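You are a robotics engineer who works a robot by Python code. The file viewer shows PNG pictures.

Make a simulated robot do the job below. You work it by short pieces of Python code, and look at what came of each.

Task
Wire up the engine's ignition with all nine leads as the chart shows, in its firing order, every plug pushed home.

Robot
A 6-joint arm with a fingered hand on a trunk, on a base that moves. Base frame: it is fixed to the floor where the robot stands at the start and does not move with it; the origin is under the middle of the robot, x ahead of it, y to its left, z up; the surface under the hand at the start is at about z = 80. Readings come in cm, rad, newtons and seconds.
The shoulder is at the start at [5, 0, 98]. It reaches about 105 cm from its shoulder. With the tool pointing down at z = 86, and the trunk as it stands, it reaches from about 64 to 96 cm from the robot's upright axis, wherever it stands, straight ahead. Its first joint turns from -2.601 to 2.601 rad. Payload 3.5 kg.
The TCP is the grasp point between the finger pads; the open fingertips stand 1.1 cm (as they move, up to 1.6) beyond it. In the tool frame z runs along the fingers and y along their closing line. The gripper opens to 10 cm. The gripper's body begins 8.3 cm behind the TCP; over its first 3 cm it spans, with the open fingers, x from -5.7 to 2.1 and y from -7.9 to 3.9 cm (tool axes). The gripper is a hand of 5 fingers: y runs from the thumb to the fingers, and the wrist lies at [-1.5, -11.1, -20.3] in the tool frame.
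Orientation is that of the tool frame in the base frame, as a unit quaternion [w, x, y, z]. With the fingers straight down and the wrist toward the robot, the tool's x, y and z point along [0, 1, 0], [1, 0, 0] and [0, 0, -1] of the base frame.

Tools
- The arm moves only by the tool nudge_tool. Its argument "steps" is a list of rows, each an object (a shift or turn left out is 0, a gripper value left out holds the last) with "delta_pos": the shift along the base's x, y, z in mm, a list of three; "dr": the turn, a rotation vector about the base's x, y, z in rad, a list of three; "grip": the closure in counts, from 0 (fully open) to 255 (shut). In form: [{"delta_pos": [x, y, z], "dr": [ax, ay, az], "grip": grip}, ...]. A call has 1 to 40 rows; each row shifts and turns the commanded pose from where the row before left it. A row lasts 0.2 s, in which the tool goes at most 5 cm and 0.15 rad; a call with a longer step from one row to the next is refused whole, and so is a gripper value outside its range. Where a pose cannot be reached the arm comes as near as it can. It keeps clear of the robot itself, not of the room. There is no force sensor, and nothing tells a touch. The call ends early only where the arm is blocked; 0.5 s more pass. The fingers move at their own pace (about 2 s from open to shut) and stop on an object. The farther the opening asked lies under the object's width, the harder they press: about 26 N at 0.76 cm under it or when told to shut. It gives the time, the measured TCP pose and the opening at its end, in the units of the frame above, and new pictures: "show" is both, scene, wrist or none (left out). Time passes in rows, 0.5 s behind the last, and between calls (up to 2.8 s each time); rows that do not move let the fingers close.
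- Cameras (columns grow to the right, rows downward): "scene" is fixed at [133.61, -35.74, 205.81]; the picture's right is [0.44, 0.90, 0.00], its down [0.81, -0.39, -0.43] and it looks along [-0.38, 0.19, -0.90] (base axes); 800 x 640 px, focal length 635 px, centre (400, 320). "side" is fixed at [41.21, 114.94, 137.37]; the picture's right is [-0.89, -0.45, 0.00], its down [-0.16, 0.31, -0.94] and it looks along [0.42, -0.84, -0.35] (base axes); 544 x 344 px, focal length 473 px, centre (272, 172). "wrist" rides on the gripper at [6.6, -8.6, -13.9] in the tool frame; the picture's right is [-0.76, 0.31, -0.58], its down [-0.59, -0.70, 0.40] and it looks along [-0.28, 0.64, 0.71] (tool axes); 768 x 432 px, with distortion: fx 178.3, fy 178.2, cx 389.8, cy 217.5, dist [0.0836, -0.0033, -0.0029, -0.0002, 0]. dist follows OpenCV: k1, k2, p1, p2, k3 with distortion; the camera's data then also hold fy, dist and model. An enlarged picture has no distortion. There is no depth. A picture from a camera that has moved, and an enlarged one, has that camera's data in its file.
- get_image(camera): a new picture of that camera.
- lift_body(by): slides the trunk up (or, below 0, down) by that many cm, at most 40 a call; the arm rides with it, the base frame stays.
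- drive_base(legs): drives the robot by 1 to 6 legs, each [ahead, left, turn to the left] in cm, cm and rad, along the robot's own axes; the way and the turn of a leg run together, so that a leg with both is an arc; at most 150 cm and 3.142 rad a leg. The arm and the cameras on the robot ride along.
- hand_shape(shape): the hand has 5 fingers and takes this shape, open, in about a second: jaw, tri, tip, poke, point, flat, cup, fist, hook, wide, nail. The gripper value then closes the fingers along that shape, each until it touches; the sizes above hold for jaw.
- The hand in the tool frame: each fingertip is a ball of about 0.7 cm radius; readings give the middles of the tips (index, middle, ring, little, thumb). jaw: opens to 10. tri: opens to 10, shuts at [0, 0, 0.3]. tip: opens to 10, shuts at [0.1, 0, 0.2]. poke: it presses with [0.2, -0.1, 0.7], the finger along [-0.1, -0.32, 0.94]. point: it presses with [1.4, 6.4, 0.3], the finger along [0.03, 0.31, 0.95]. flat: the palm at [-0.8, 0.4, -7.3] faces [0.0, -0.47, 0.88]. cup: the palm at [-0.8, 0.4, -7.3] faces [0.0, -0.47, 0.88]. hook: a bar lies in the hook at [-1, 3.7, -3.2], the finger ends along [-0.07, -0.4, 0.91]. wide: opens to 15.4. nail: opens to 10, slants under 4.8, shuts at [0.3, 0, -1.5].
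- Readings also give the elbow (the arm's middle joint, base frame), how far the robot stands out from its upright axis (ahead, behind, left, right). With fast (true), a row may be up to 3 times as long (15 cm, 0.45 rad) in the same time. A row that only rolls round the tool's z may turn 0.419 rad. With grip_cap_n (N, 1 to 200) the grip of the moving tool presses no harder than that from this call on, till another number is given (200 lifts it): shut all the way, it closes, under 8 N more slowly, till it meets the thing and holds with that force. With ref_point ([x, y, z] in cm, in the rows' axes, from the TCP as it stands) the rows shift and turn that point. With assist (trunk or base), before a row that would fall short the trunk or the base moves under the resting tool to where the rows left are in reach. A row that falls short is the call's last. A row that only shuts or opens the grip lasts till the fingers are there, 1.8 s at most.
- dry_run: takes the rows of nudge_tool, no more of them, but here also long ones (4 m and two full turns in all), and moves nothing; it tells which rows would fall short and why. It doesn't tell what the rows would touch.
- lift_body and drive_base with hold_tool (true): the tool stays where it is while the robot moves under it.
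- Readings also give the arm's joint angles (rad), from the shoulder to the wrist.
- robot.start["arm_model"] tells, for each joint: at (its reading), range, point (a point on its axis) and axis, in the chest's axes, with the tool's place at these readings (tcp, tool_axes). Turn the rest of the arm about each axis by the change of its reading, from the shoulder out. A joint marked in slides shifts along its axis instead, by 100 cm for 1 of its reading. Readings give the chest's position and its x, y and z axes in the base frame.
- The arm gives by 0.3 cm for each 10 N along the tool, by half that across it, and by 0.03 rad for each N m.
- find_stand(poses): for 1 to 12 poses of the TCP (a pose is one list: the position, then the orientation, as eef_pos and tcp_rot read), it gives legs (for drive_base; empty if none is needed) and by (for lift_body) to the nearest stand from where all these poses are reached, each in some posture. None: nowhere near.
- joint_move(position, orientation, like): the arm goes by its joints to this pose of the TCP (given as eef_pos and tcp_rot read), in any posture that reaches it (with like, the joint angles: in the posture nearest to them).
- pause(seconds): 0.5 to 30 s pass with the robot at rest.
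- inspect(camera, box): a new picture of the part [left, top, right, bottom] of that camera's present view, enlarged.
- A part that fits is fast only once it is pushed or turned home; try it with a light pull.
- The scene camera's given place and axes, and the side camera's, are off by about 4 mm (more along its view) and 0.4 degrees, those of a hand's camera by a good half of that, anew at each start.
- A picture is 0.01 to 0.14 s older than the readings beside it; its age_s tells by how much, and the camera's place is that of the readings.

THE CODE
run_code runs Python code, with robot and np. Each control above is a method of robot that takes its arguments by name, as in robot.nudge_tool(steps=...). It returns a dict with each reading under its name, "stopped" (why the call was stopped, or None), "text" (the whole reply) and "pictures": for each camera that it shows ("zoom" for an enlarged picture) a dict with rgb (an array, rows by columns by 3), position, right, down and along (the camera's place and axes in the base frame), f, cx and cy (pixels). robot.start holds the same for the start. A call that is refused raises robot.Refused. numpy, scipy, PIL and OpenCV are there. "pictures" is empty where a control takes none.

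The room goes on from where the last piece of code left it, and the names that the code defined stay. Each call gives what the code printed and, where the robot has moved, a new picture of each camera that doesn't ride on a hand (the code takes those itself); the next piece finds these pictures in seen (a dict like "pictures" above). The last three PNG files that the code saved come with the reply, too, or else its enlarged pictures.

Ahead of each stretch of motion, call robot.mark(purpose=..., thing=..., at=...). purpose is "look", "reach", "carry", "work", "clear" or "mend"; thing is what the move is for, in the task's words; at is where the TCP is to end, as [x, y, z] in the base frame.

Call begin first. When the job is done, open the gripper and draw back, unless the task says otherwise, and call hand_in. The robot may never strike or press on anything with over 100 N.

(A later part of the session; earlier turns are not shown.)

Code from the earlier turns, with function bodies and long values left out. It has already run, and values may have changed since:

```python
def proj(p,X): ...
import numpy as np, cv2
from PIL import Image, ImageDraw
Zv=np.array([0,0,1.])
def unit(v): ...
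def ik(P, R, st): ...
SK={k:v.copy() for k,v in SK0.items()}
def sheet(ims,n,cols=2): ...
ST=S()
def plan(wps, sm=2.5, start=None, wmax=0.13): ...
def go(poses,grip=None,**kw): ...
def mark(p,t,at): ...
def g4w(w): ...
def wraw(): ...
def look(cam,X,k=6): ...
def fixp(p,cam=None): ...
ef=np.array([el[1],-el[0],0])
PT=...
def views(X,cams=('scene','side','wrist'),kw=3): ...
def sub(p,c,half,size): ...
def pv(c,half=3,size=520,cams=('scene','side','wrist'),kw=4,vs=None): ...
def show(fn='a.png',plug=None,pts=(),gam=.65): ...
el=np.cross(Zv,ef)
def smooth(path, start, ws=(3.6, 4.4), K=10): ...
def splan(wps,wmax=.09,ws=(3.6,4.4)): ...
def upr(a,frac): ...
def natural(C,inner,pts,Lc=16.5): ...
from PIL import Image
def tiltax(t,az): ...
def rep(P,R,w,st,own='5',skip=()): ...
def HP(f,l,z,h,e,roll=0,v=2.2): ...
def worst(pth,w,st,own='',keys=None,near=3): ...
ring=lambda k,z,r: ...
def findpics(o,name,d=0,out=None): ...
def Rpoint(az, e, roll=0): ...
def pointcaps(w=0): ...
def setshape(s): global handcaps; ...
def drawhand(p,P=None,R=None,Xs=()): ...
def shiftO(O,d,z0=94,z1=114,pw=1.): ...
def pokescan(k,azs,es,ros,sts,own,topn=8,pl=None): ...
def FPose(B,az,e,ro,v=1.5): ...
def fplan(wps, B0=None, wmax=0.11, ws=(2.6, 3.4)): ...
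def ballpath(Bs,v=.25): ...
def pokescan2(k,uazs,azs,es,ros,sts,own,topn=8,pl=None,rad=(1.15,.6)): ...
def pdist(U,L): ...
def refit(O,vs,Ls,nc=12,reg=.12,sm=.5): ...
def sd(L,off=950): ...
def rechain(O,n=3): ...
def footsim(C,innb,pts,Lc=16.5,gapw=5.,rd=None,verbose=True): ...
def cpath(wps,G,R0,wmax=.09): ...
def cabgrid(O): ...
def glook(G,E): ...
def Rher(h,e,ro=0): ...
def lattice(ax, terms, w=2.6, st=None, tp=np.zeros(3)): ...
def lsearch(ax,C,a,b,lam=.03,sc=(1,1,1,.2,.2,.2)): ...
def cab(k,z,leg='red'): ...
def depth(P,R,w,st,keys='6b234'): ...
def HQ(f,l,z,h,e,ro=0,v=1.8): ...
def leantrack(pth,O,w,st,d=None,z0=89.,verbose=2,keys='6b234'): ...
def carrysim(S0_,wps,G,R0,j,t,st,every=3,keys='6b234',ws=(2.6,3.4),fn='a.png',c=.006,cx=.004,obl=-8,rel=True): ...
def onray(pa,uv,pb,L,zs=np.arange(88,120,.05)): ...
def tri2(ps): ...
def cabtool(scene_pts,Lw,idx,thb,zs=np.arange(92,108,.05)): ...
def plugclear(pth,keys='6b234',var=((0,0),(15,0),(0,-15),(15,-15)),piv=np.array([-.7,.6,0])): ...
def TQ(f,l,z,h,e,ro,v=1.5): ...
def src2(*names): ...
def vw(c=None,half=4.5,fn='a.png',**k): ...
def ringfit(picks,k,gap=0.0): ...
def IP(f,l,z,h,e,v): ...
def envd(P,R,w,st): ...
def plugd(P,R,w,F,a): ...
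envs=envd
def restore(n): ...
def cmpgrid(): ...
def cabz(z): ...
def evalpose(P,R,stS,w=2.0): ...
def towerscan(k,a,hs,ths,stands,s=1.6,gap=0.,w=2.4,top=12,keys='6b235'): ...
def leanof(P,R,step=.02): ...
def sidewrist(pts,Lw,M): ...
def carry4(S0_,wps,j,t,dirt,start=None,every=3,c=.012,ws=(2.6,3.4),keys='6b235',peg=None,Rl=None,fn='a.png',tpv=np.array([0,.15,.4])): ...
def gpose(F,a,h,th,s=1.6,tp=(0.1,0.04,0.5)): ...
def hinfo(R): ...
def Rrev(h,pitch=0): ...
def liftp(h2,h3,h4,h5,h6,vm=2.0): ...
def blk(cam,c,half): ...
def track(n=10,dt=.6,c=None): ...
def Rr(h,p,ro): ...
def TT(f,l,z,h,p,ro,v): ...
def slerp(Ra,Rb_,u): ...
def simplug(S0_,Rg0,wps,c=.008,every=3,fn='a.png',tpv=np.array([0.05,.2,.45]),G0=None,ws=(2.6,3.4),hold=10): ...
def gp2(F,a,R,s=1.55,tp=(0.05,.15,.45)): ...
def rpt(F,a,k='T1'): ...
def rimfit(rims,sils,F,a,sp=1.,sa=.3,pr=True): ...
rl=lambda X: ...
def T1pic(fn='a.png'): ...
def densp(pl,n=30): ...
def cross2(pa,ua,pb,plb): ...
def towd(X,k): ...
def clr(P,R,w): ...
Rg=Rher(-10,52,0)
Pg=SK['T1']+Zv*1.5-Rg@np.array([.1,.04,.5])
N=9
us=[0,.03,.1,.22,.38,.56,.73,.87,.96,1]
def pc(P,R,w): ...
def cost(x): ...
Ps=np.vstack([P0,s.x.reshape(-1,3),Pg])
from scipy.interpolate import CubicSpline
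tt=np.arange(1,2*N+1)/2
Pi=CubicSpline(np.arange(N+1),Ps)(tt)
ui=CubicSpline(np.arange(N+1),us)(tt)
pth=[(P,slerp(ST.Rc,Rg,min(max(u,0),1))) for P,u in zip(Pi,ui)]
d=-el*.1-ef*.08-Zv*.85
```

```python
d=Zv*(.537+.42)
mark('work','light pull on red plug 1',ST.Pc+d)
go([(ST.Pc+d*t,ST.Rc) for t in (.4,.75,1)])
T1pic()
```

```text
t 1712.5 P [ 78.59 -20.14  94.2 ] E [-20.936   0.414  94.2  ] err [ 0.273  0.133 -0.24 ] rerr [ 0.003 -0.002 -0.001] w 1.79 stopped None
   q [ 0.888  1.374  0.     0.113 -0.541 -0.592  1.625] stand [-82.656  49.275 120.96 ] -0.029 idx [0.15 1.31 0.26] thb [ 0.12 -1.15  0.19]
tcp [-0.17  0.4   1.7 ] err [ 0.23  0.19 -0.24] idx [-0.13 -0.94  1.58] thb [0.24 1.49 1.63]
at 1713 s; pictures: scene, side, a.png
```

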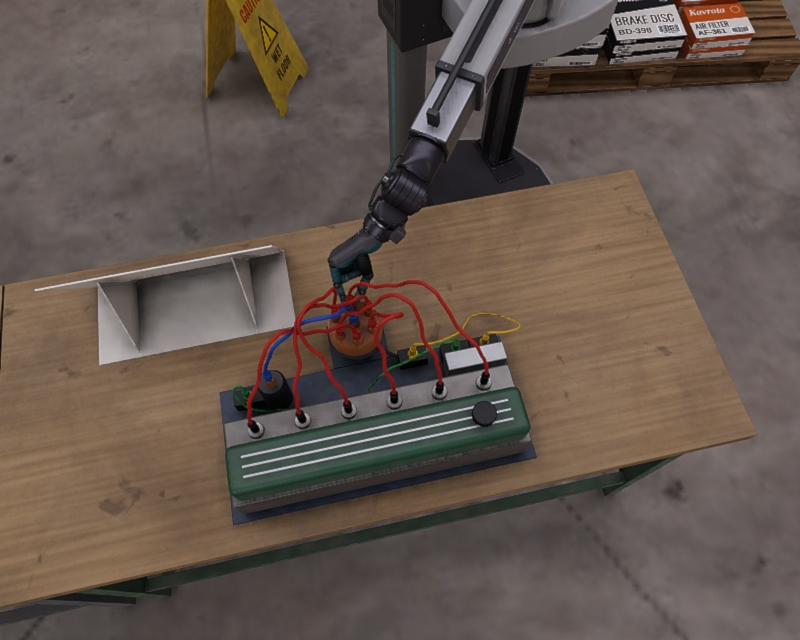

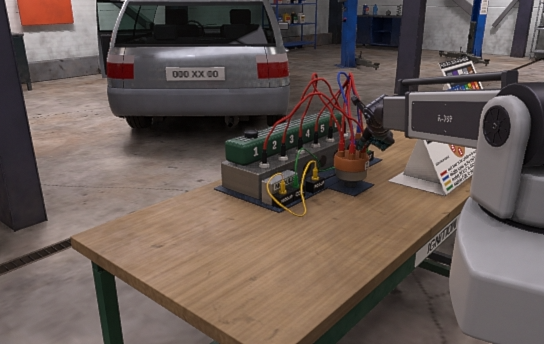

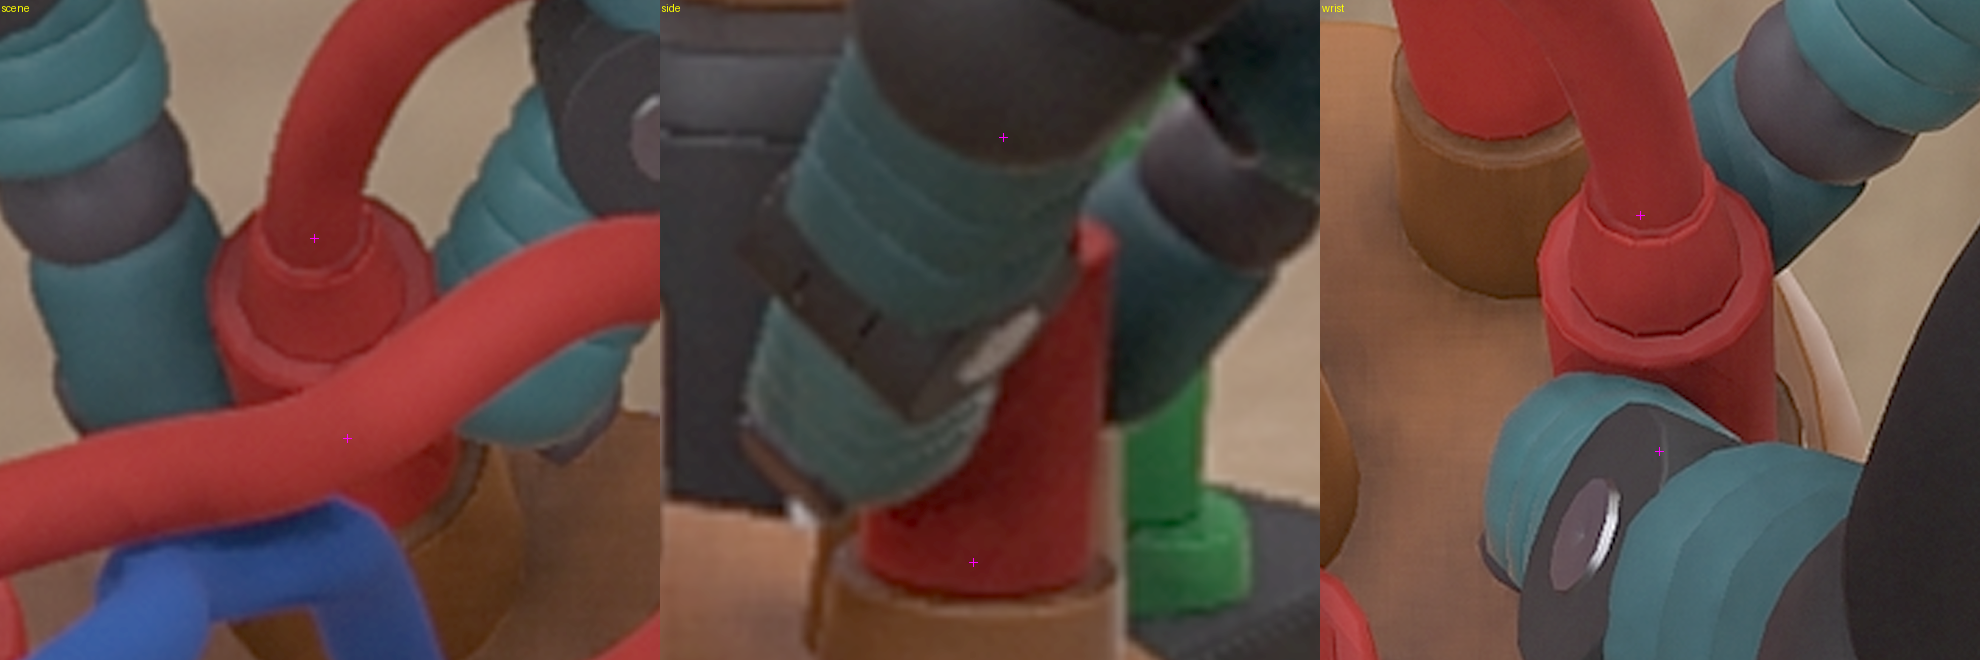

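```python
if 'T1' not in ST.plugged: ST.plugged.append('T1') if isinstance(ST.plugged,list) else ST.plugged.add('T1')
Pn=ST.Pc-Zv*.35
back=unit(-ST.Rc[:,2]-ef*.5)
pth=splan([(Pn,None,1.)]) if False else None
ST_=(Pn,ST.Rc)
pth=smooth(plan([(Pn+back*3,None,.9),(Pn+back*10,None,1.8)],sm=0,start=ST_),ST_,(2.6,3.2))
for P,R in pth:
    o=clr(P,R,2.5); print(rl(P),{k:v_[0] for k,v_ in o.items()},envs(P,R,2.5,ST.st),ik(P,R,ST.st)[0][3].round(3))
print(worst(pth,2.5,ST.st))
```

```text
[-0.42  0.21  1.6 ] {'T1': 0.29, 'T5': 0.49, 'T4': 1.33, 'TC': 2.71, '1': 1.2, '5': 1.0, '4': 1.96, 'b': 3.44} 0.4 thb 0.113
[-0.53  0.22  1.68] {'T1': 0.31, 'T5': 0.58, 'T4': 1.42, 'TC': 2.81, '1': 1.22, '5': 1.09, '4': 2.07, 'b': 3.5} 0.5 thb 0.112
[-0.8   0.24  1.87] {'T1': 0.4, 'T5': 0.8, 'T4': 1.67, 'TC': 3.05, '1': 1.31, '5': 1.35, '4': 2.33, 'b': 3.68} 0.7 thb 0.109
[-1.26  0.29  2.2 ] {'T1': 0.62, 'T5': 1.22, 'T4': 2.11, 'TC': 3.49, '1': 1.39, '5': 1.77, '4': 2.81, 'b': 4.02} 1.1 thb 0.105
[-1.91  0.35  2.66] {'T1': 1.04, 'T5': 1.81, 'T4': 2.72, 'TC': 4.1, '1': 1.59, '5': 2.41, '4': 3.47, 'b': 4.55} 1.7 thb 0.099
[-2.72  0.43  3.24] {'T1': 1.74, 'T5': 2.62, 'T4': 3.55, 'TC': 4.9, '1': 2.12, '5': 3.24, '4': 4.31, 'b': 5.29} 2.5 thb 0.091
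[-3.71  0.53  3.94] {'T1': 2.7, 'T5': 3.71, 'T4': 4.64, 'TC': 5.95, '1': 2.81, '5': 4.27, '4': 5.36, 'b': 6.28} 3.6 thb 0.082
[-4.87  0.64  4.77] {'T1': 3.95, 'T5': 5.06, 'T4': 5.98, 'TC': 7.24, '1': 3.75, '5': 5.51, '4': 6.58, 'b': 7.53} 5.0 thb 0.071
[-6.11  0.76  5.66] {'T1': 5.32, 'T5': 6.52, 'T4': 7.44, 'TC': 8.67, '1': 4.91, '5': 6.87, '4': 7.89, 'b': 8.91} 6.5 thb 0.06
[-7.22  0.87  6.45] {'T1': 6.59, 'T5': 7.81, 'T4': 8.73, 'TC': 9.97, '1': 6.03, '5': 8.09, '4': 9.06, 'b': 10.17} 7.8 thb 0.05
[-8.    0.94  7.  ] {'T1': 7.5, 'T5': 8.73, 'T4': 9.65, 'TC': 10.89, '1': 6.85, '5': 8.96, '4': 9.88, 'b': 11.08} 8.7 thb 0.043
[-8.39  0.98  7.28] {'T1': 7.96, 'T5': 9.2, 'T4': 10.11, 'TC': 11.34, '1': 7.26, '5': 9.4, '4': 10.29, 'b': 11.53} 9.2 thb 0.04
[-8.51  0.99  7.37] {'T1': 8.1, 'T5': 9.34, 'T4': 10.26, 'TC': 11.48, '1': 7.38, '5': 9.53, '4': 10.42, 'b': 11.67} 9.3 thb 0.039
[-8.52  0.99  7.37] {'T1': 8.11, 'T5': 9.35, 'T4': 10.27, 'TC': 11.49, '1': 7.39, '5': 9.54, '4': 10.43, 'b': 11.68} 9.4 thb 0.039
{'2': (5.7, 'idx', 0), '6': (7.1, 'thb', 0), '5': (1.0, 'thb', 0), '4': (2.0, 'idx', 0), '3': (4.6, 'thb', 0), 'b': (3.4, 'thb', 0), '1': (1.2, 'idx', 0), '1c': (3.3, 'idx', 0)}
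at 1713 s; pictures: none, as the robot has not moved
```

```python
mark('clear','red plug of lead 1',pth[-1][0])
go([(Pn,ST.Rc),(Pn,ST.Rc),(Pn,ST.Rc)]+pth,grip={1:g4w(2.4)})
c=SK['TC']+Zv*1.5
vs=views(c,kw=3); pv(c,6,660,vs=vs); show('a.png')
```

```text
t 1716.4 P [ 70.74 -17.52  99.8 ] E [-29.181   1.123  99.8  ] err [ 0.133  0.089 -0.073] rerr [0.003 0.001 0.001] w 2.2 stopped None
   q [ 0.976  1.45   0.     0.04  -0.393 -0.621  1.429] stand [-82.645  49.185 121.08 ] -0.029 idx [-0.04  1.8   0.42] thb [ 0.07 -2.02  0.27]
at 1716 s; pictures: scene, side, a.png
```

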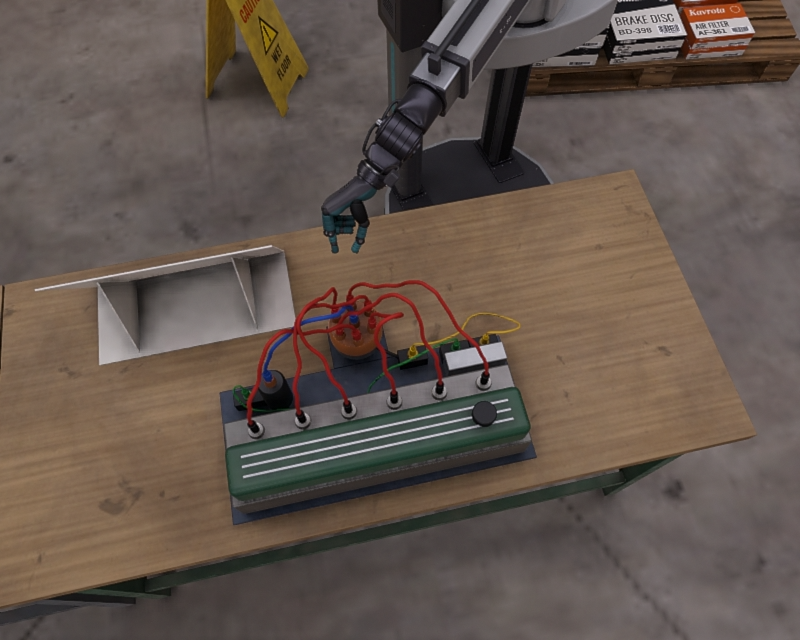

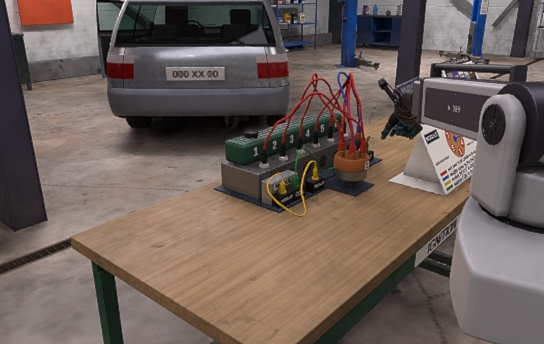

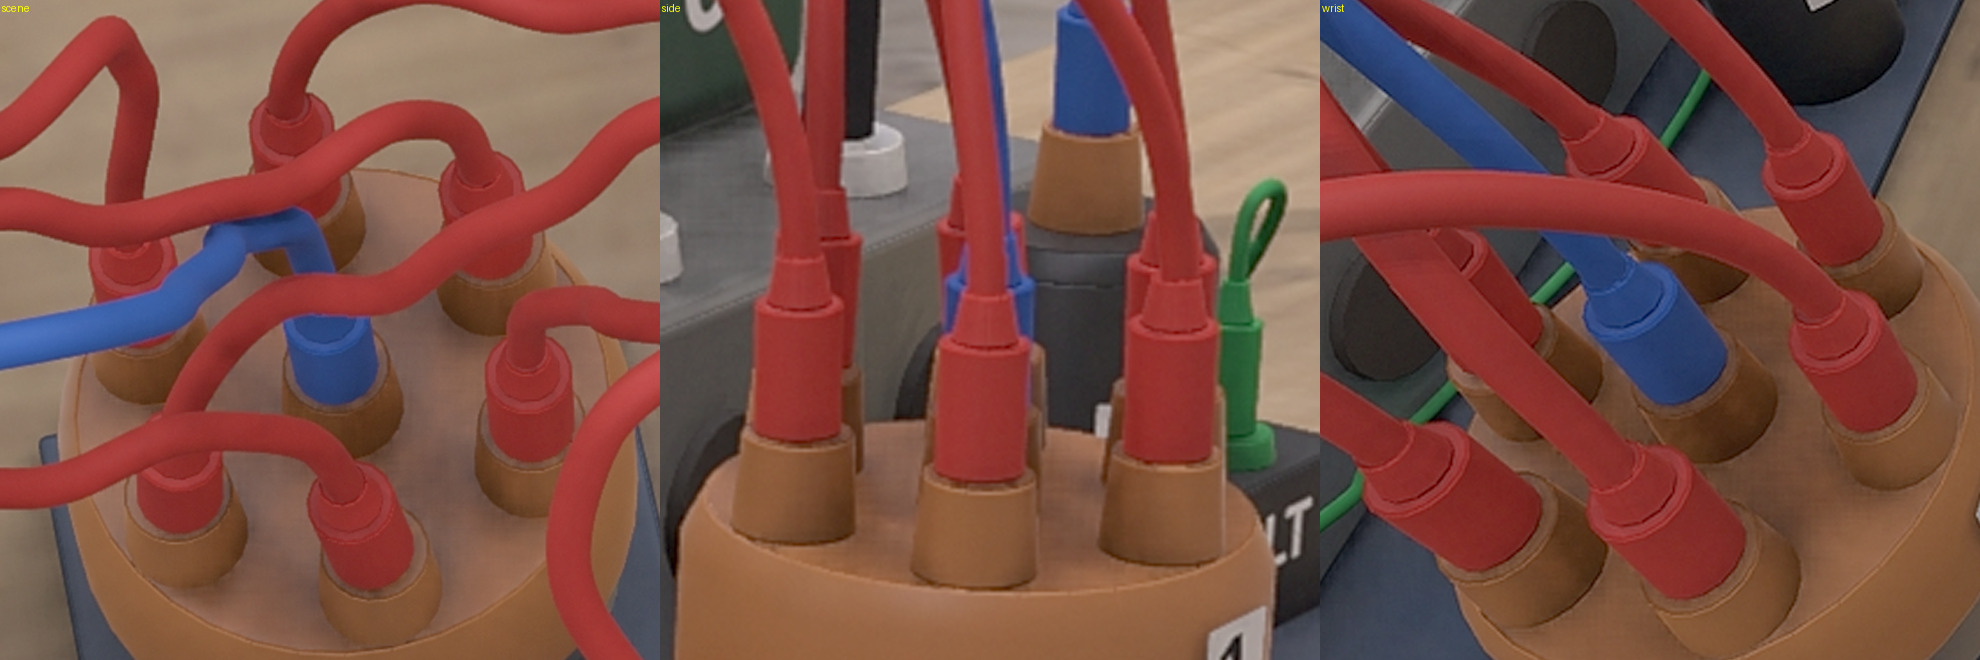

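```python
def avgv(cam,c,half,size,k=6,n=3):
    ps=[look(cam,c,k) for i in range(n)]
    if ps[0] is None: return None
    ps=[sub(fixp(p),c,half,size) for p in ps]; p=dict(ps[0]); p['rgb']=np.mean([x['rgb'].astype(float) for x in ps],0).astype(np.uint8); return p
def seatim(p,k,Lb=2.45,rb=.8,gam=.6):
    im=Image.fromarray(np.clip(255*(p['rgb']/255.)**gam,0,255).astype(np.uint8)); dr=ImageDraw.Draw(im)
    th=np.linspace(0,2*np.pi,40,endpoint=False); rg=np.c_[np.cos(th),np.sin(th),0*th]
    for z in (0,Lb-.05):
        for u,v_ in proj(p,SK[k]+Zv*z+rb*rg): dr.point([(u,v_)],fill=(0,255,255))
    dr.text((3,3),k+' '+p['cam'],fill=(255,255,0)); return im
wraw(); VV={}
for cam in ('side','scene','wrist'):
    ims=[]
    for k in ('T1','T5','T3','T6','T2','T4','TC','CT'):
        p=avgv(cam,SK[k]+Zv*1.4,2.2,480); VV[cam,k]=p
        if p is not None: ims.append(seatim(p,k))
    sheet(ims,cam+'.png',4)
```

```text
at 1716 s; pictures: side.png, scene.png, wrist.png
```

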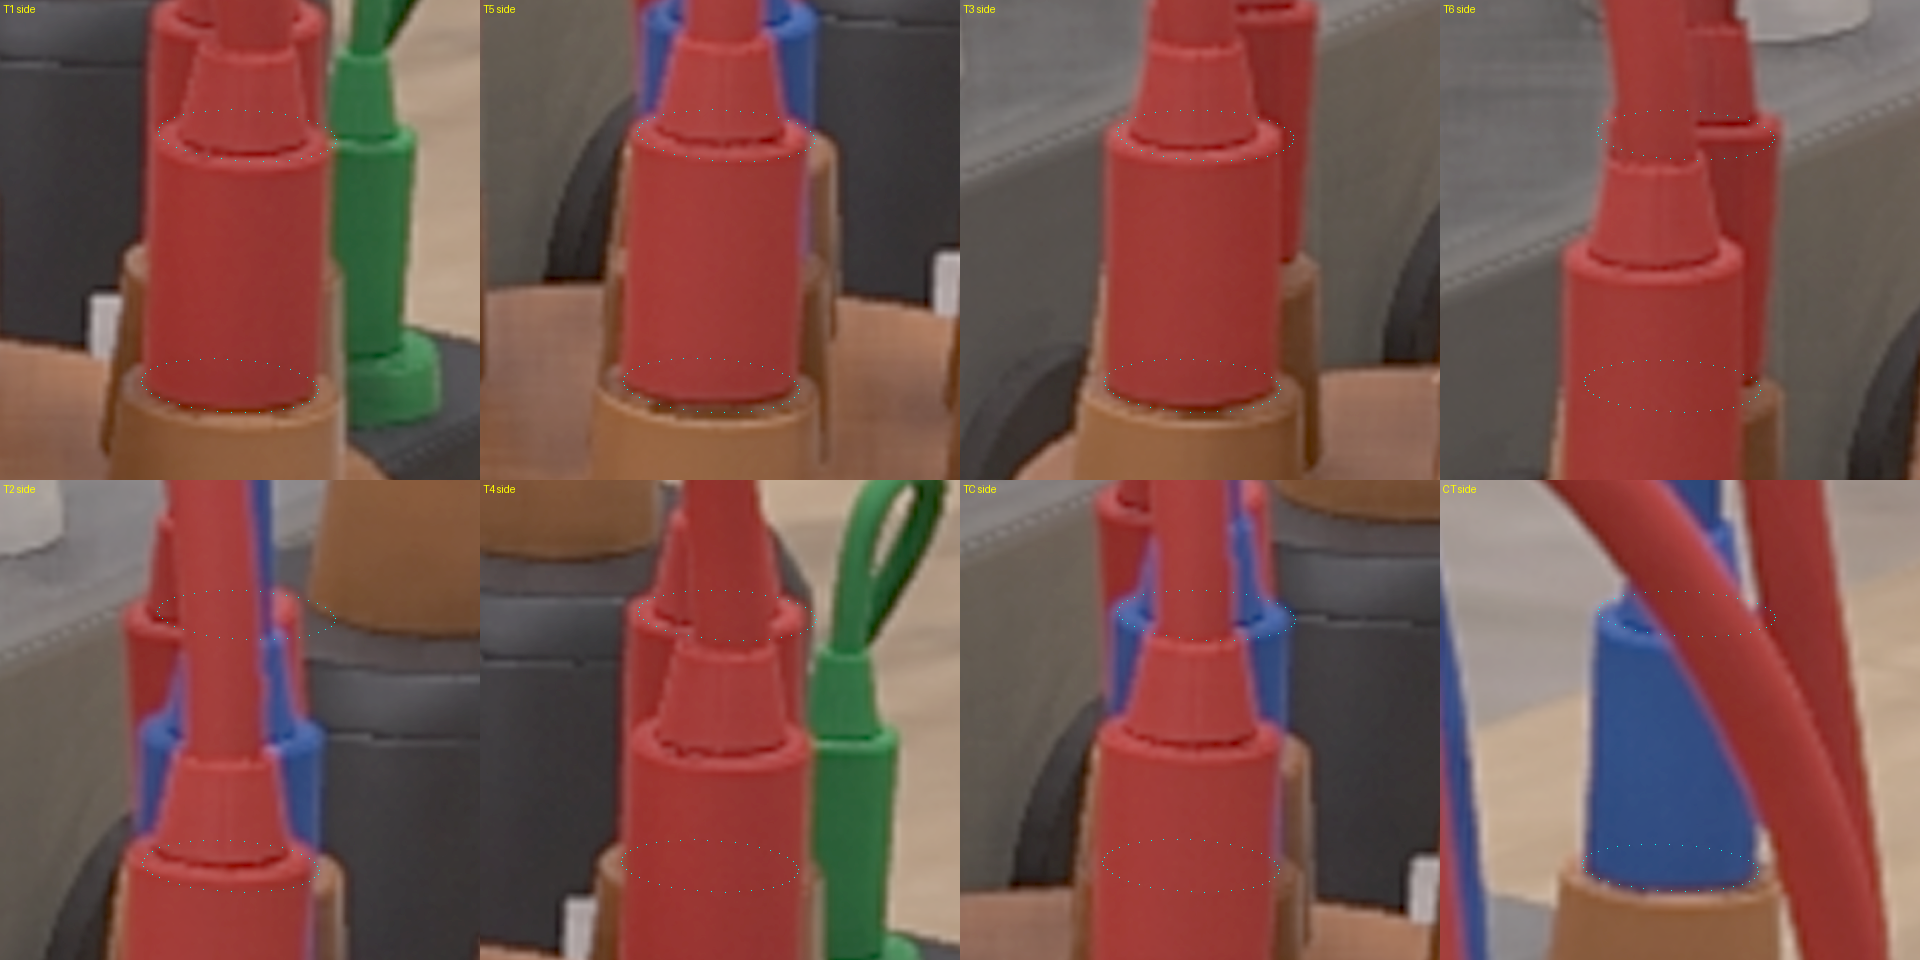

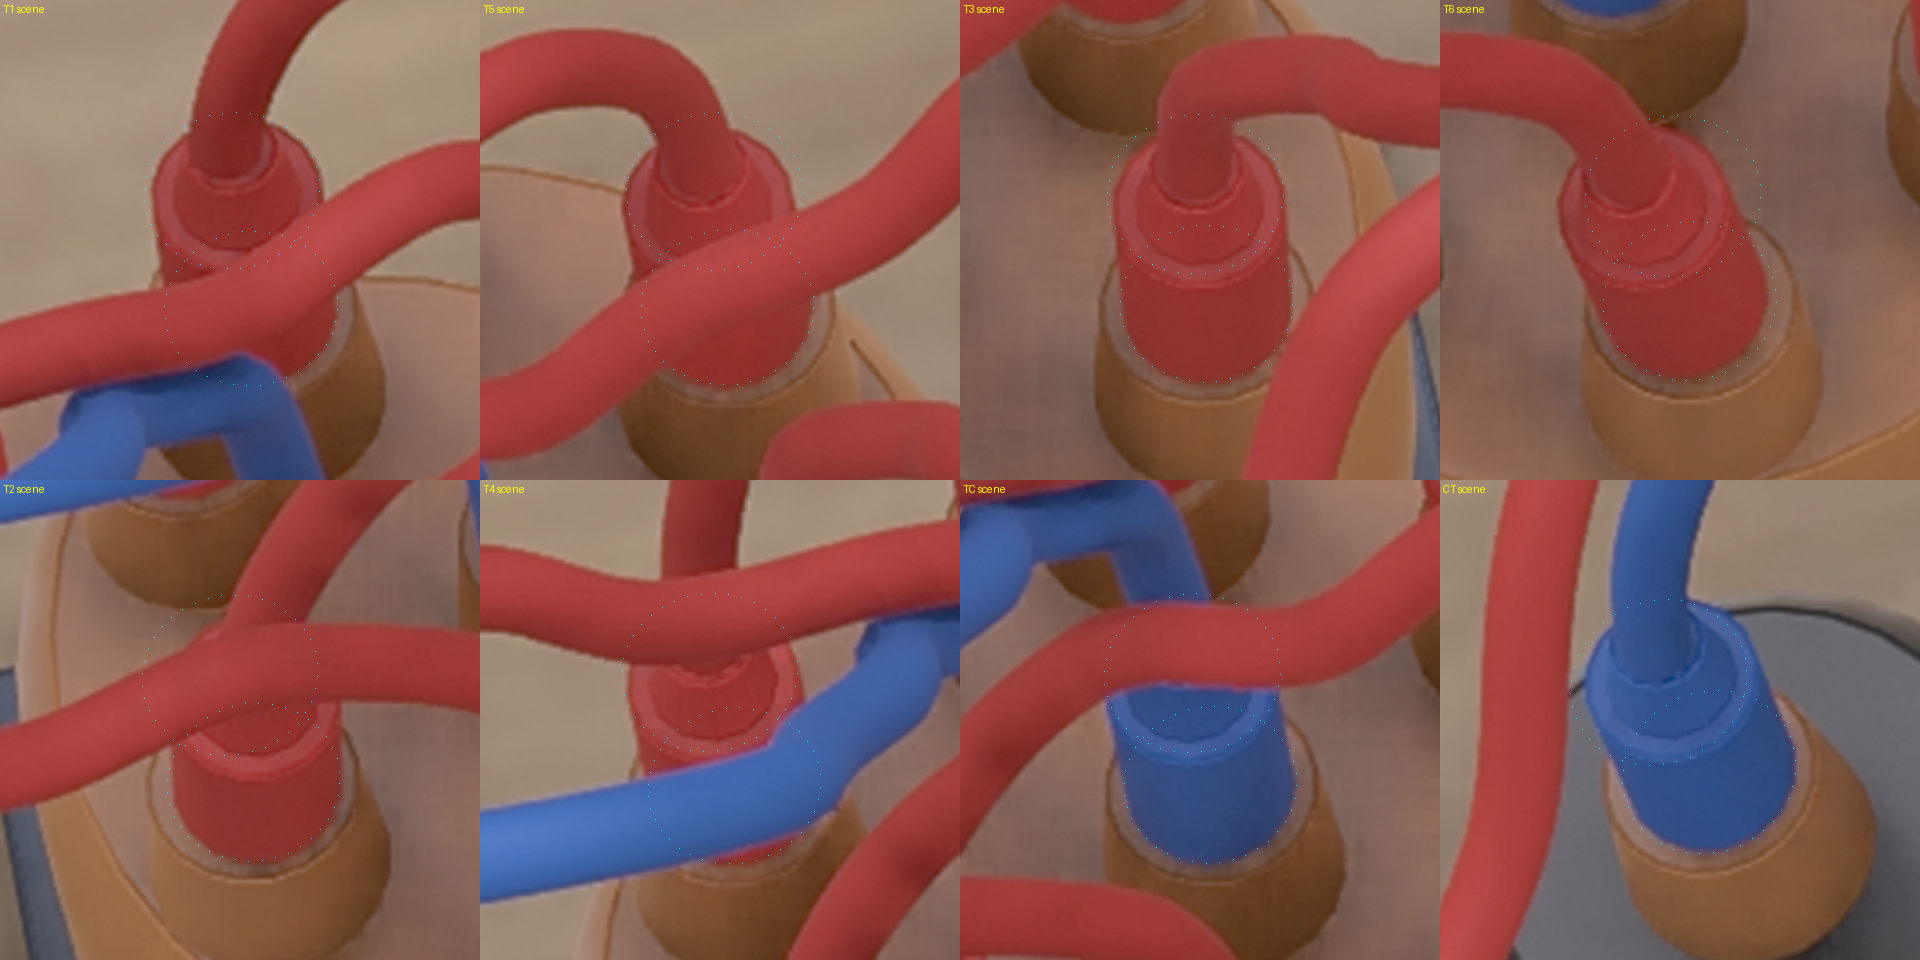

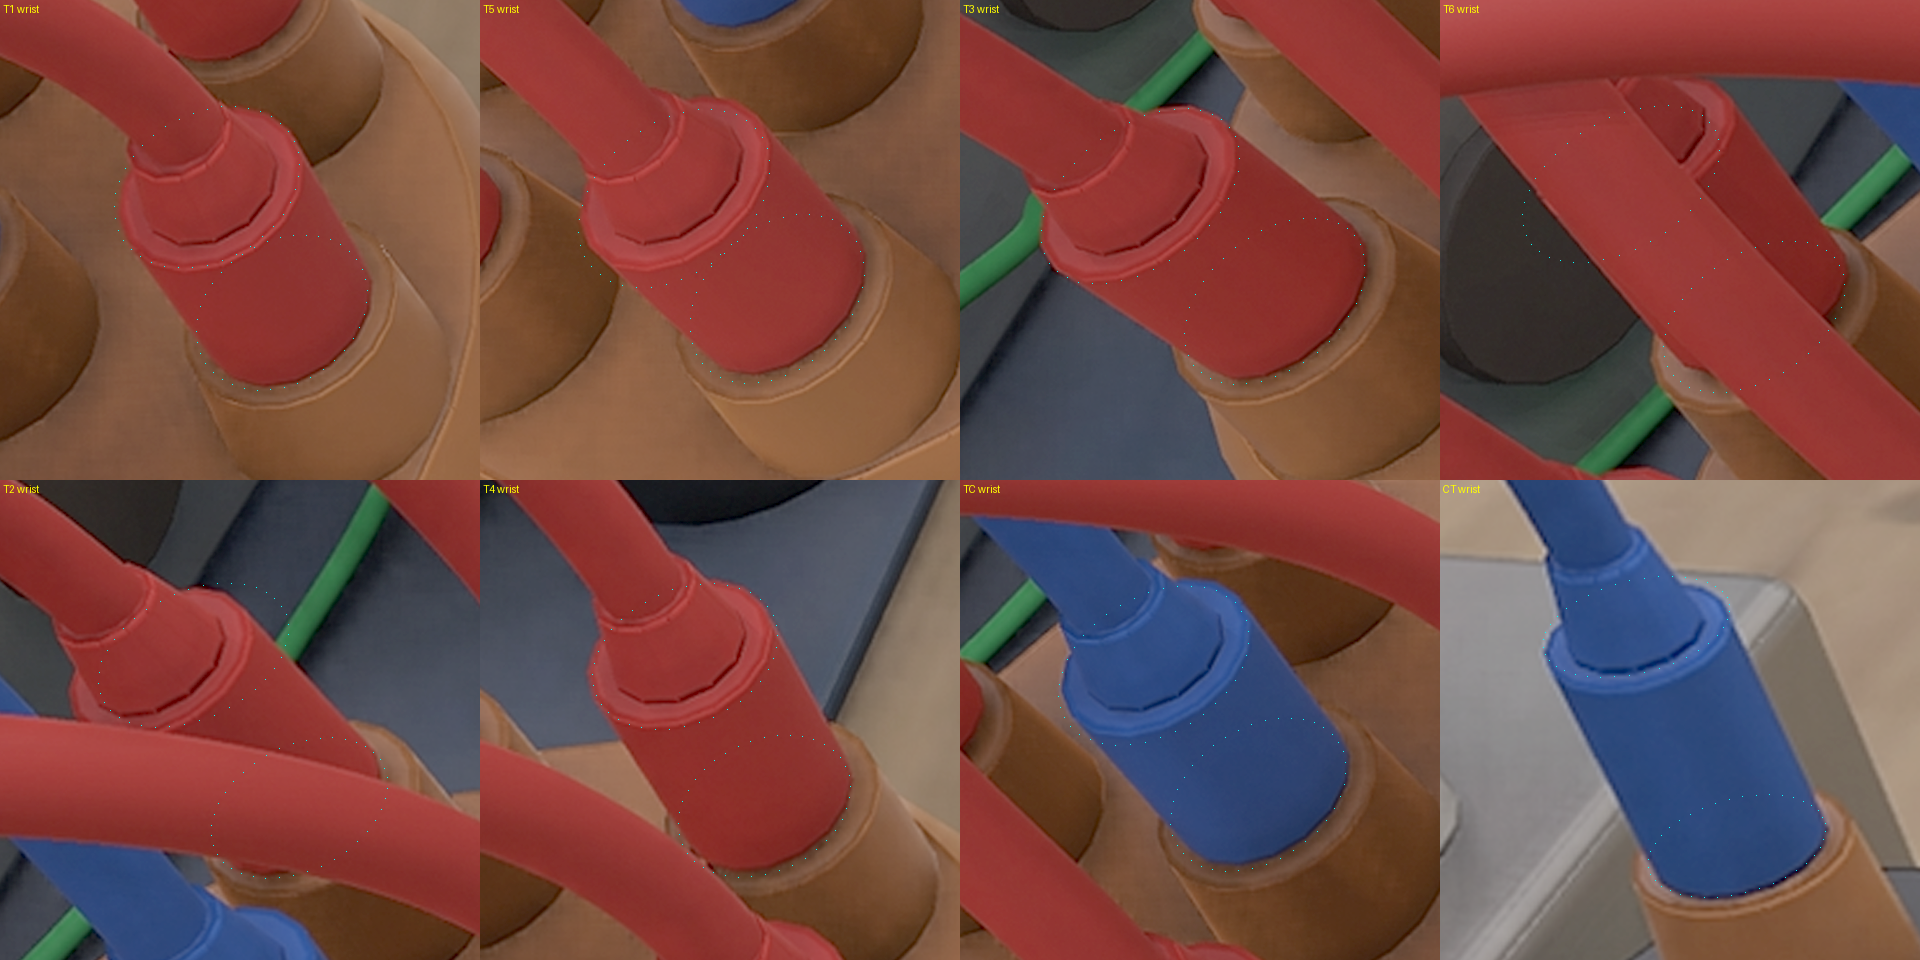

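```python
PV={}
for k,fn in (('T2','a.png'),('T6','b.png'),('T3','c.png')):
    c=SK[k]+Zv*1.7
    ST.pv=[avgv(cam,c,2.1,660,n=4) for cam in ('scene','side','wrist')]; ST.pvs=660; PV[k]=ST.pv
    show(fn,gam=.55)
```

```text
at 1716 s; pictures: a.png, b.png, c.png
```

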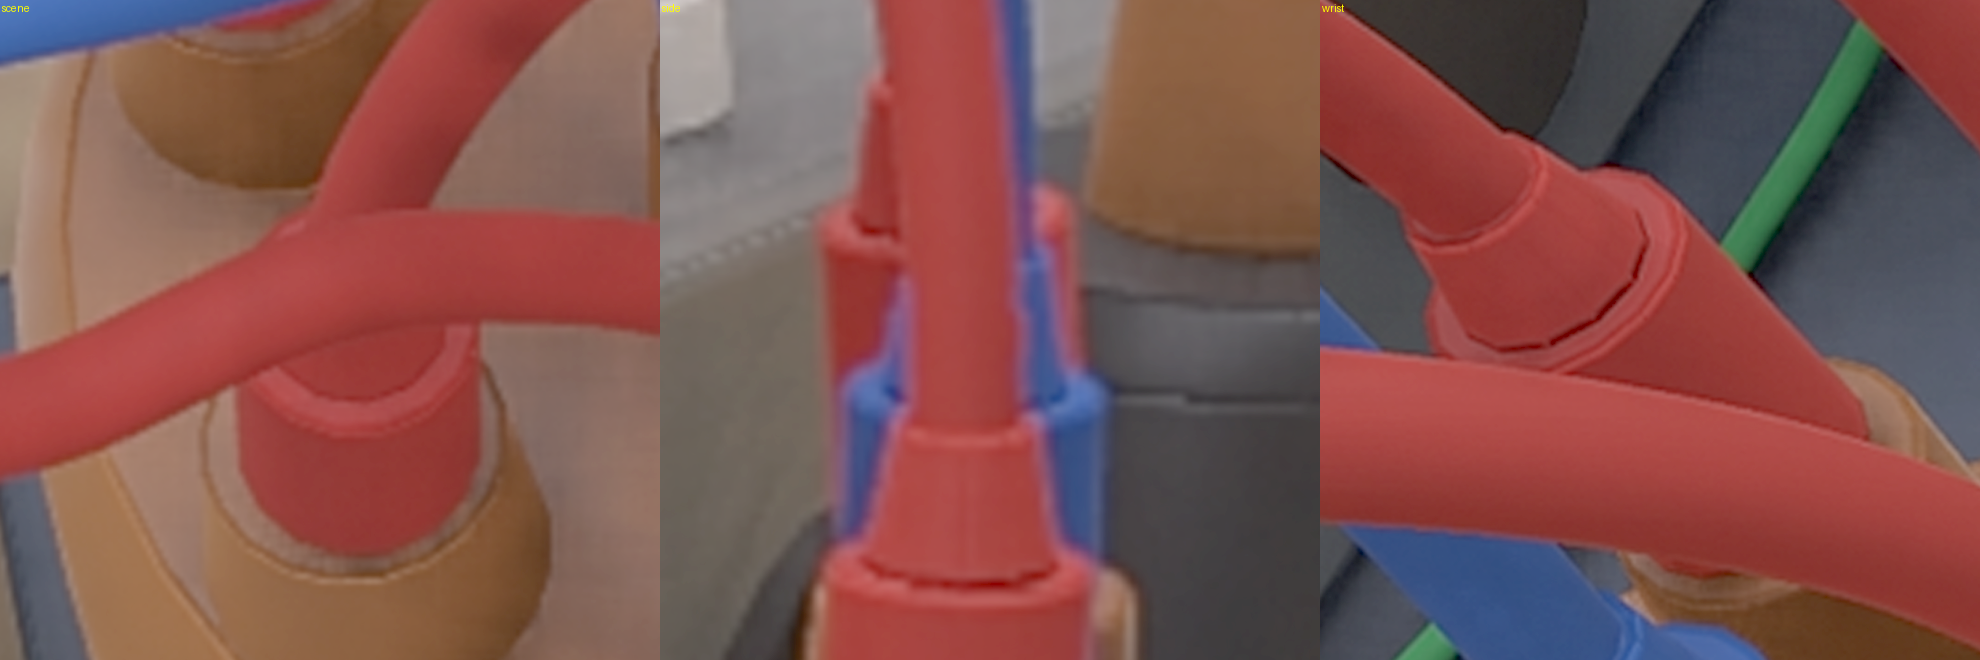

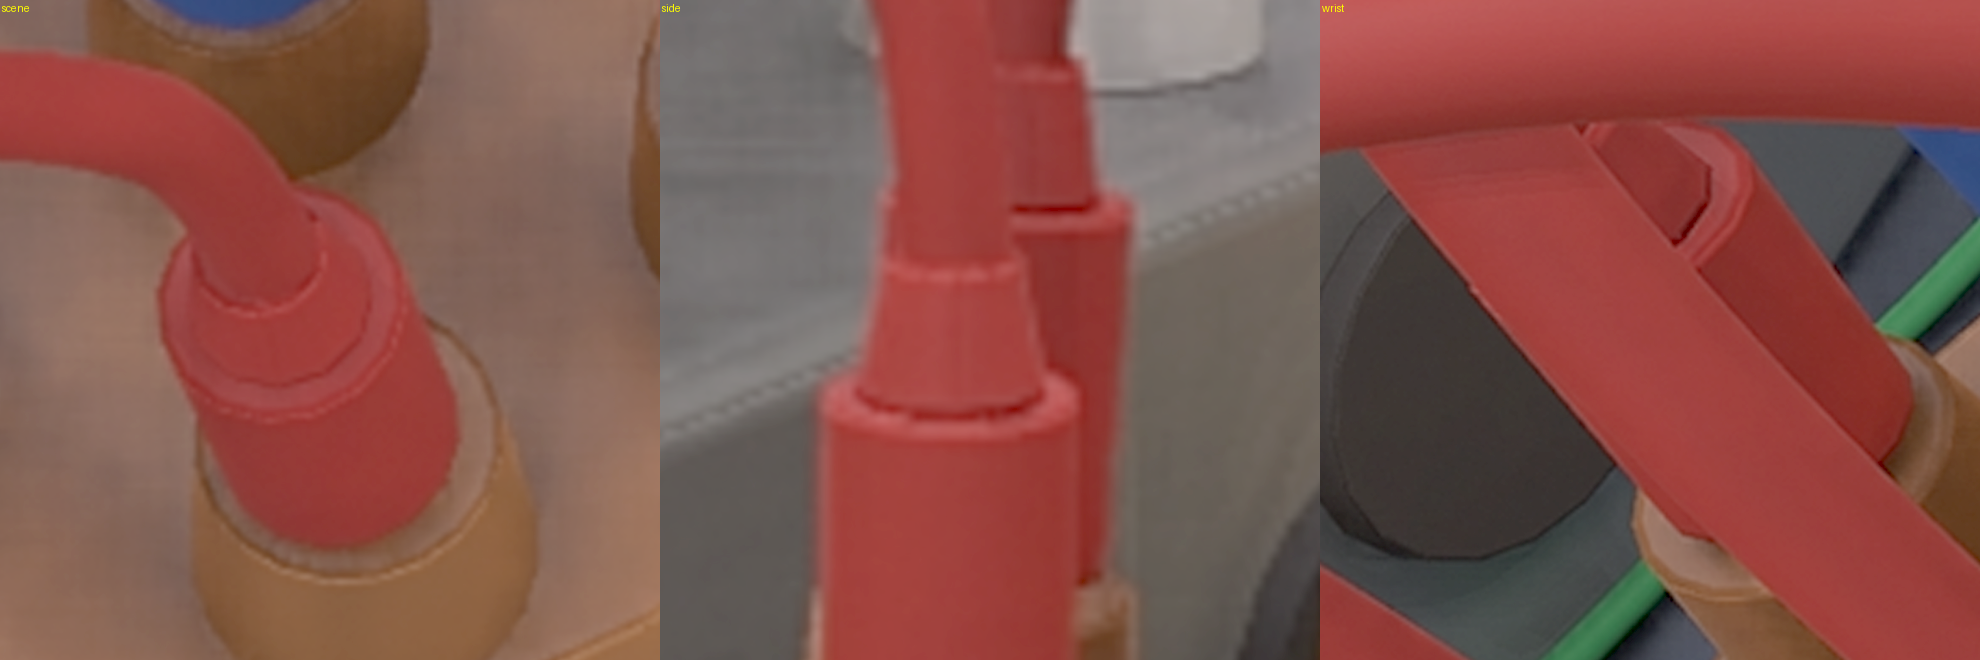

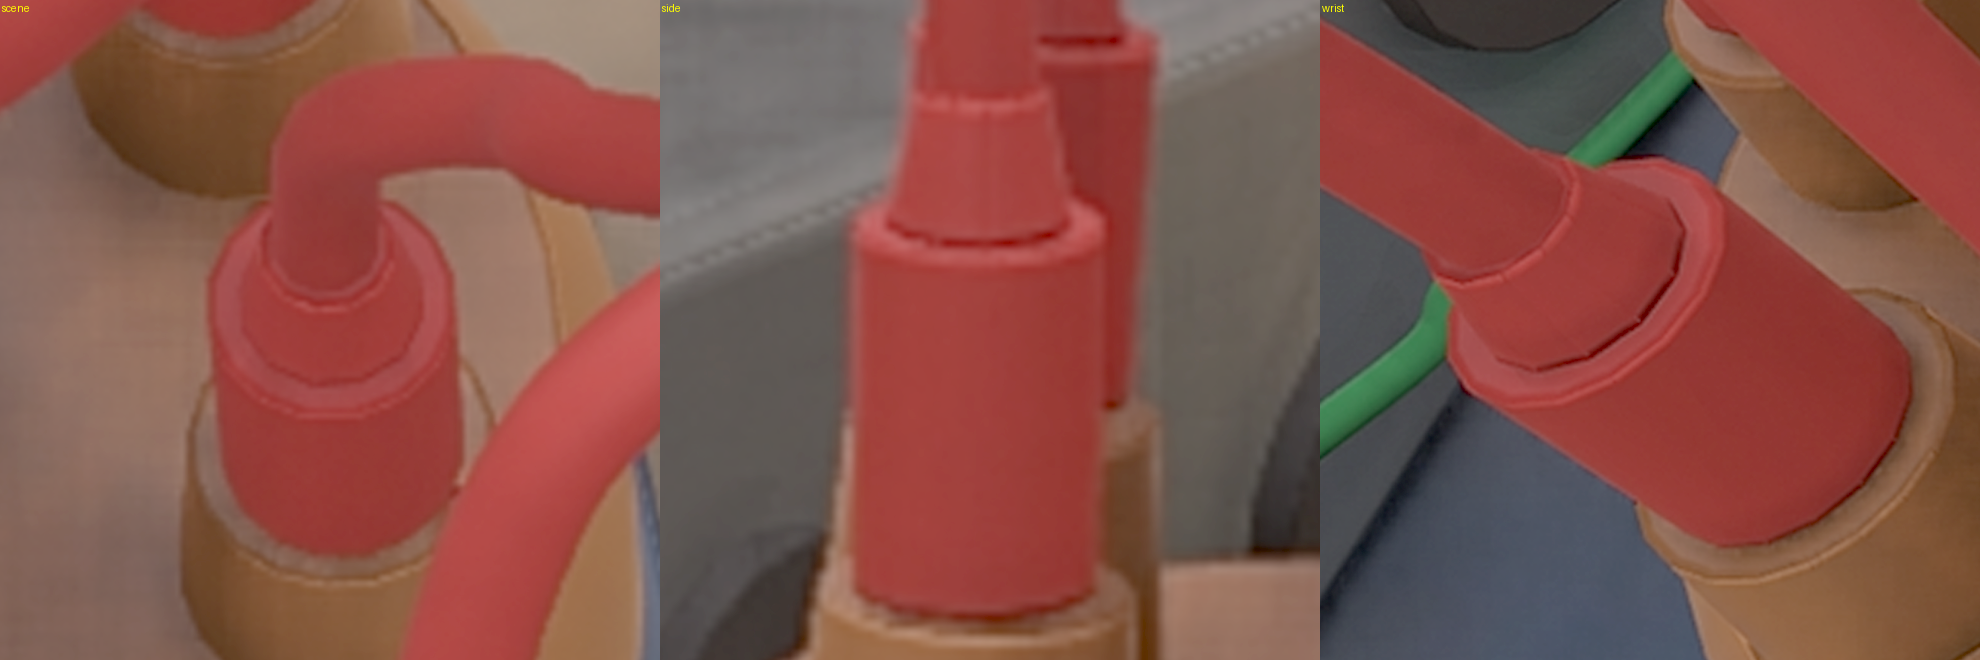

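```python
PK={'T2':([(-2.38,.8,[(250,380),(290,420),(340,436),(400,427),(450,392),(477,345),(824,235),(860,252),(895,258),(1070,240),(1600,168),(1645,175),(1683,212),(1680,262),(1645,310),(1590,355),(1430,310),(1437,345)]),
           (-2.45,.6,[(300,385),(345,402),(400,393),(440,350),(865,232),(895,238),(1643,225),(1638,275),(1595,318),(1545,346),(1500,350)]),
           (0,.76,[(250,490),(300,540),(360,557),(425,535),(470,480),(1866,430),(1700,574)])],
          [(.8,[(238,420),(481,420),(826,320),(832,480),(1080,320),(1750,282),(1830,362)])]),
    'T6':([(-2.38,.8,[(160,310),(180,375),(225,412),(280,420),(345,395),(390,345),(403,290),(385,230),(340,195),(1020,228),(1080,230),(1125,218),(1705,125),(1745,160),(1750,200),(1725,245)]),
           (-2.45,.6,[(215,365),(275,385),(335,365),(370,305),(1020,208),(1080,207),(1710,175),(1700,215),(1680,240)]),
           (0,.76,[(245,520),(320,547),(395,528),(445,470),(1912,400),(1895,450),(1700,536),(1090,582)])],
          [(.8,[(195,410),(215,470),(430,330),(450,385),(1127,320),(1112,540),(1800,215),(1870,315)])]),
    'T3':([(-2.38,.8,[(209,305),(225,370),(275,410),(335,418),(400,398),(445,350),(452,285),(425,225),(858,245),(910,262),(980,268),(1060,260),(1660,158),(1705,180),(1724,225),(1700,300),(1640,365),(1560,402),(1490,402),(1450,350)]),
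           (-2.45,.6,[(270,370),(330,385),(390,365),(422,315),(920,238),(980,243),(1040,238),(1684,230),(1670,280),(1590,355),(1537,370)]),
           (0,.76,[(240,510),(290,547),(350,557),(410,535),(455,480),(900,607),(975,617),(1050,608),(1910,390),(1870,475),(1790,535),(1730,546)])],
          [(.8,[(216,400),(460,400),(854,350),(855,550),(1103,350),(1098,550),(1800,255),(1880,322),(1560,447),(1660,512)])])}
FIT={}
for k,(rims,sils) in PK.items():
    ST.pv=PV[k]; F_,a_=rimfit(rims,sils,SK[k],-Zv); print(k,end=' '); rpt(F_,a_,k); FIT[k]=(F_,a_)
    t=np.arccos(-a_[2]); print('   low rim',round((F_-SK[k])[2]-.76*np.sin(t),2))
```

```text
res [-0.04 -0.01  0.01  0.01  0.01  0.03 -0.   -0.01 -0.    0.06  0.04  0.03  0.02  0.   -0.03 -0.03 -0.02 -0.05 -0.02  0.    0.03  0.03  0.01  0.   -0.    0.01
 -0.01 -0.01 -0.02 -0.01 -0.    0.02  0.02  0.02  0.04 -0.03 -0.06  0.01  0.01  0.02 -0.02  0.01  0.05] dr []
T2 face [0.04 0.01 0.02] ball [-0.02 -0.03 -0.68] ring [0.25 0.14 2.35] tilt 6.1 az 33
   low rim -0.06
res [-0.04 -0.03 -0.01 -0.01 -0.03 -0.01  0.    0.02  0.02 -0.07 -0.08 -0.04  0.05 -0.01 -0.01 -0.02 -0.03 -0.02 -0.    0.   -0.1  -0.11 -0.01 -0.04 -0.04  0.06
  0.01 -0.   -0.01  0.02 -0.03 -0.06 -0.02 -0.04  0.01  0.01 -0.01 -0.03 -0.01  0.05  0.04] dr []
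T6 face [-0.02 -0.05  0.  ] ball [-0.04  0.02 -0.69] ring [ 0.05 -0.3   2.34] tilt 6.2 az -74
   low rim -0.08
res [-0.06 -0.01  0.   -0.    0.01  0.02  0.    0.01  0.04  0.03  0.02  0.01  0.03  0.02  0.02  0.02  0.01 -0.01 -0.03 -0.03  0.01  0.    0.02  0.02 -0.   -0.01
 -0.01  0.02  0.01 -0.01 -0.02  0.   -0.    0.01  0.02  0.04 -0.05 -0.04 -0.06  0.03  0.02  0.02  0.01 -0.05  0.01 -0.   -0.03 -0.03 -0.04  0.02  0.01 -0.04
 -0.04] dr []
T3 face [ 0.02 -0.03 -0.04] ball [-0.01 -0.04 -0.74] ring [ 0.1  -0.02  2.3 ] tilt 2.1 az 12
   low rim -0.07
at 1716 s; pictures: none, as the robot has not moved
```

```python
print({k:PT[k] for k in PT})
for cam in ('side','scene'):
    ims=[]
    for k in ('C1','C2','C3','C4','C5','C6'):
        p=avgv(cam,SK[k]+Zv*1.6,3.0,480); ims.append(seatim(p,k,PT['black']['Lb'],PT['black']['rb'],gam=.5))
    for k in ('MP','MC','DP','LT'):
        t='green' if k in('MC','LT') else 'yellow'; d=PT.get(t) or PT[[x for x in PT if x not in('red','black','blue')][0]]
        p=avgv(cam,SK[k]+Zv*1.2,2.4,480); ims.append(seatim(p,k,d['Lb'],d['rb']))
    sheet(ims,cam+'.png',4)
ims=[]
for k in ('C1','C2','C3','C4','C5','C6','MP','MC','DP','LT'):
    p=avgv('wrist',SK[k]+Zv*1.4,3,480)
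    if p is not None: ims.append(seatim(p,k,2,.6,gam=.5))
sheet(ims,'wrist.png',4)
```

```text
{'yellow': {'rb': 0.65, 'Lb': 2.45, 'rp': 0.18, 'Lp': 1.4, 'rr': 0.42, 'rc': 0.2}, 'green': {'rb': 0.65, 'Lb': 2.45, 'rp': 0.18, 'Lp': 1.4, 'rr': 0.42, 'rc': 0.2}, 'red': {'rb': 0.8, 'Lb': 2.45, 'rp': 0.25, 'Lp': 0.95, 'rr': 0.6, 'rc': 0.35}, 'blue': {'rb': 0.8, 'Lb': 2.45, 'rp': 0.25, 'Lp': 0.95, 'rr': 0.6, 'rc': 0.35}, 'black': {'rb': 0.8, 'Lb': 3.6, 'rp': 0.3, 'Lp': 3.0, 'rr': 0.6, 'rc': 0.35}}
at 1716 s; pictures: side.png, scene.png, wrist.png
```

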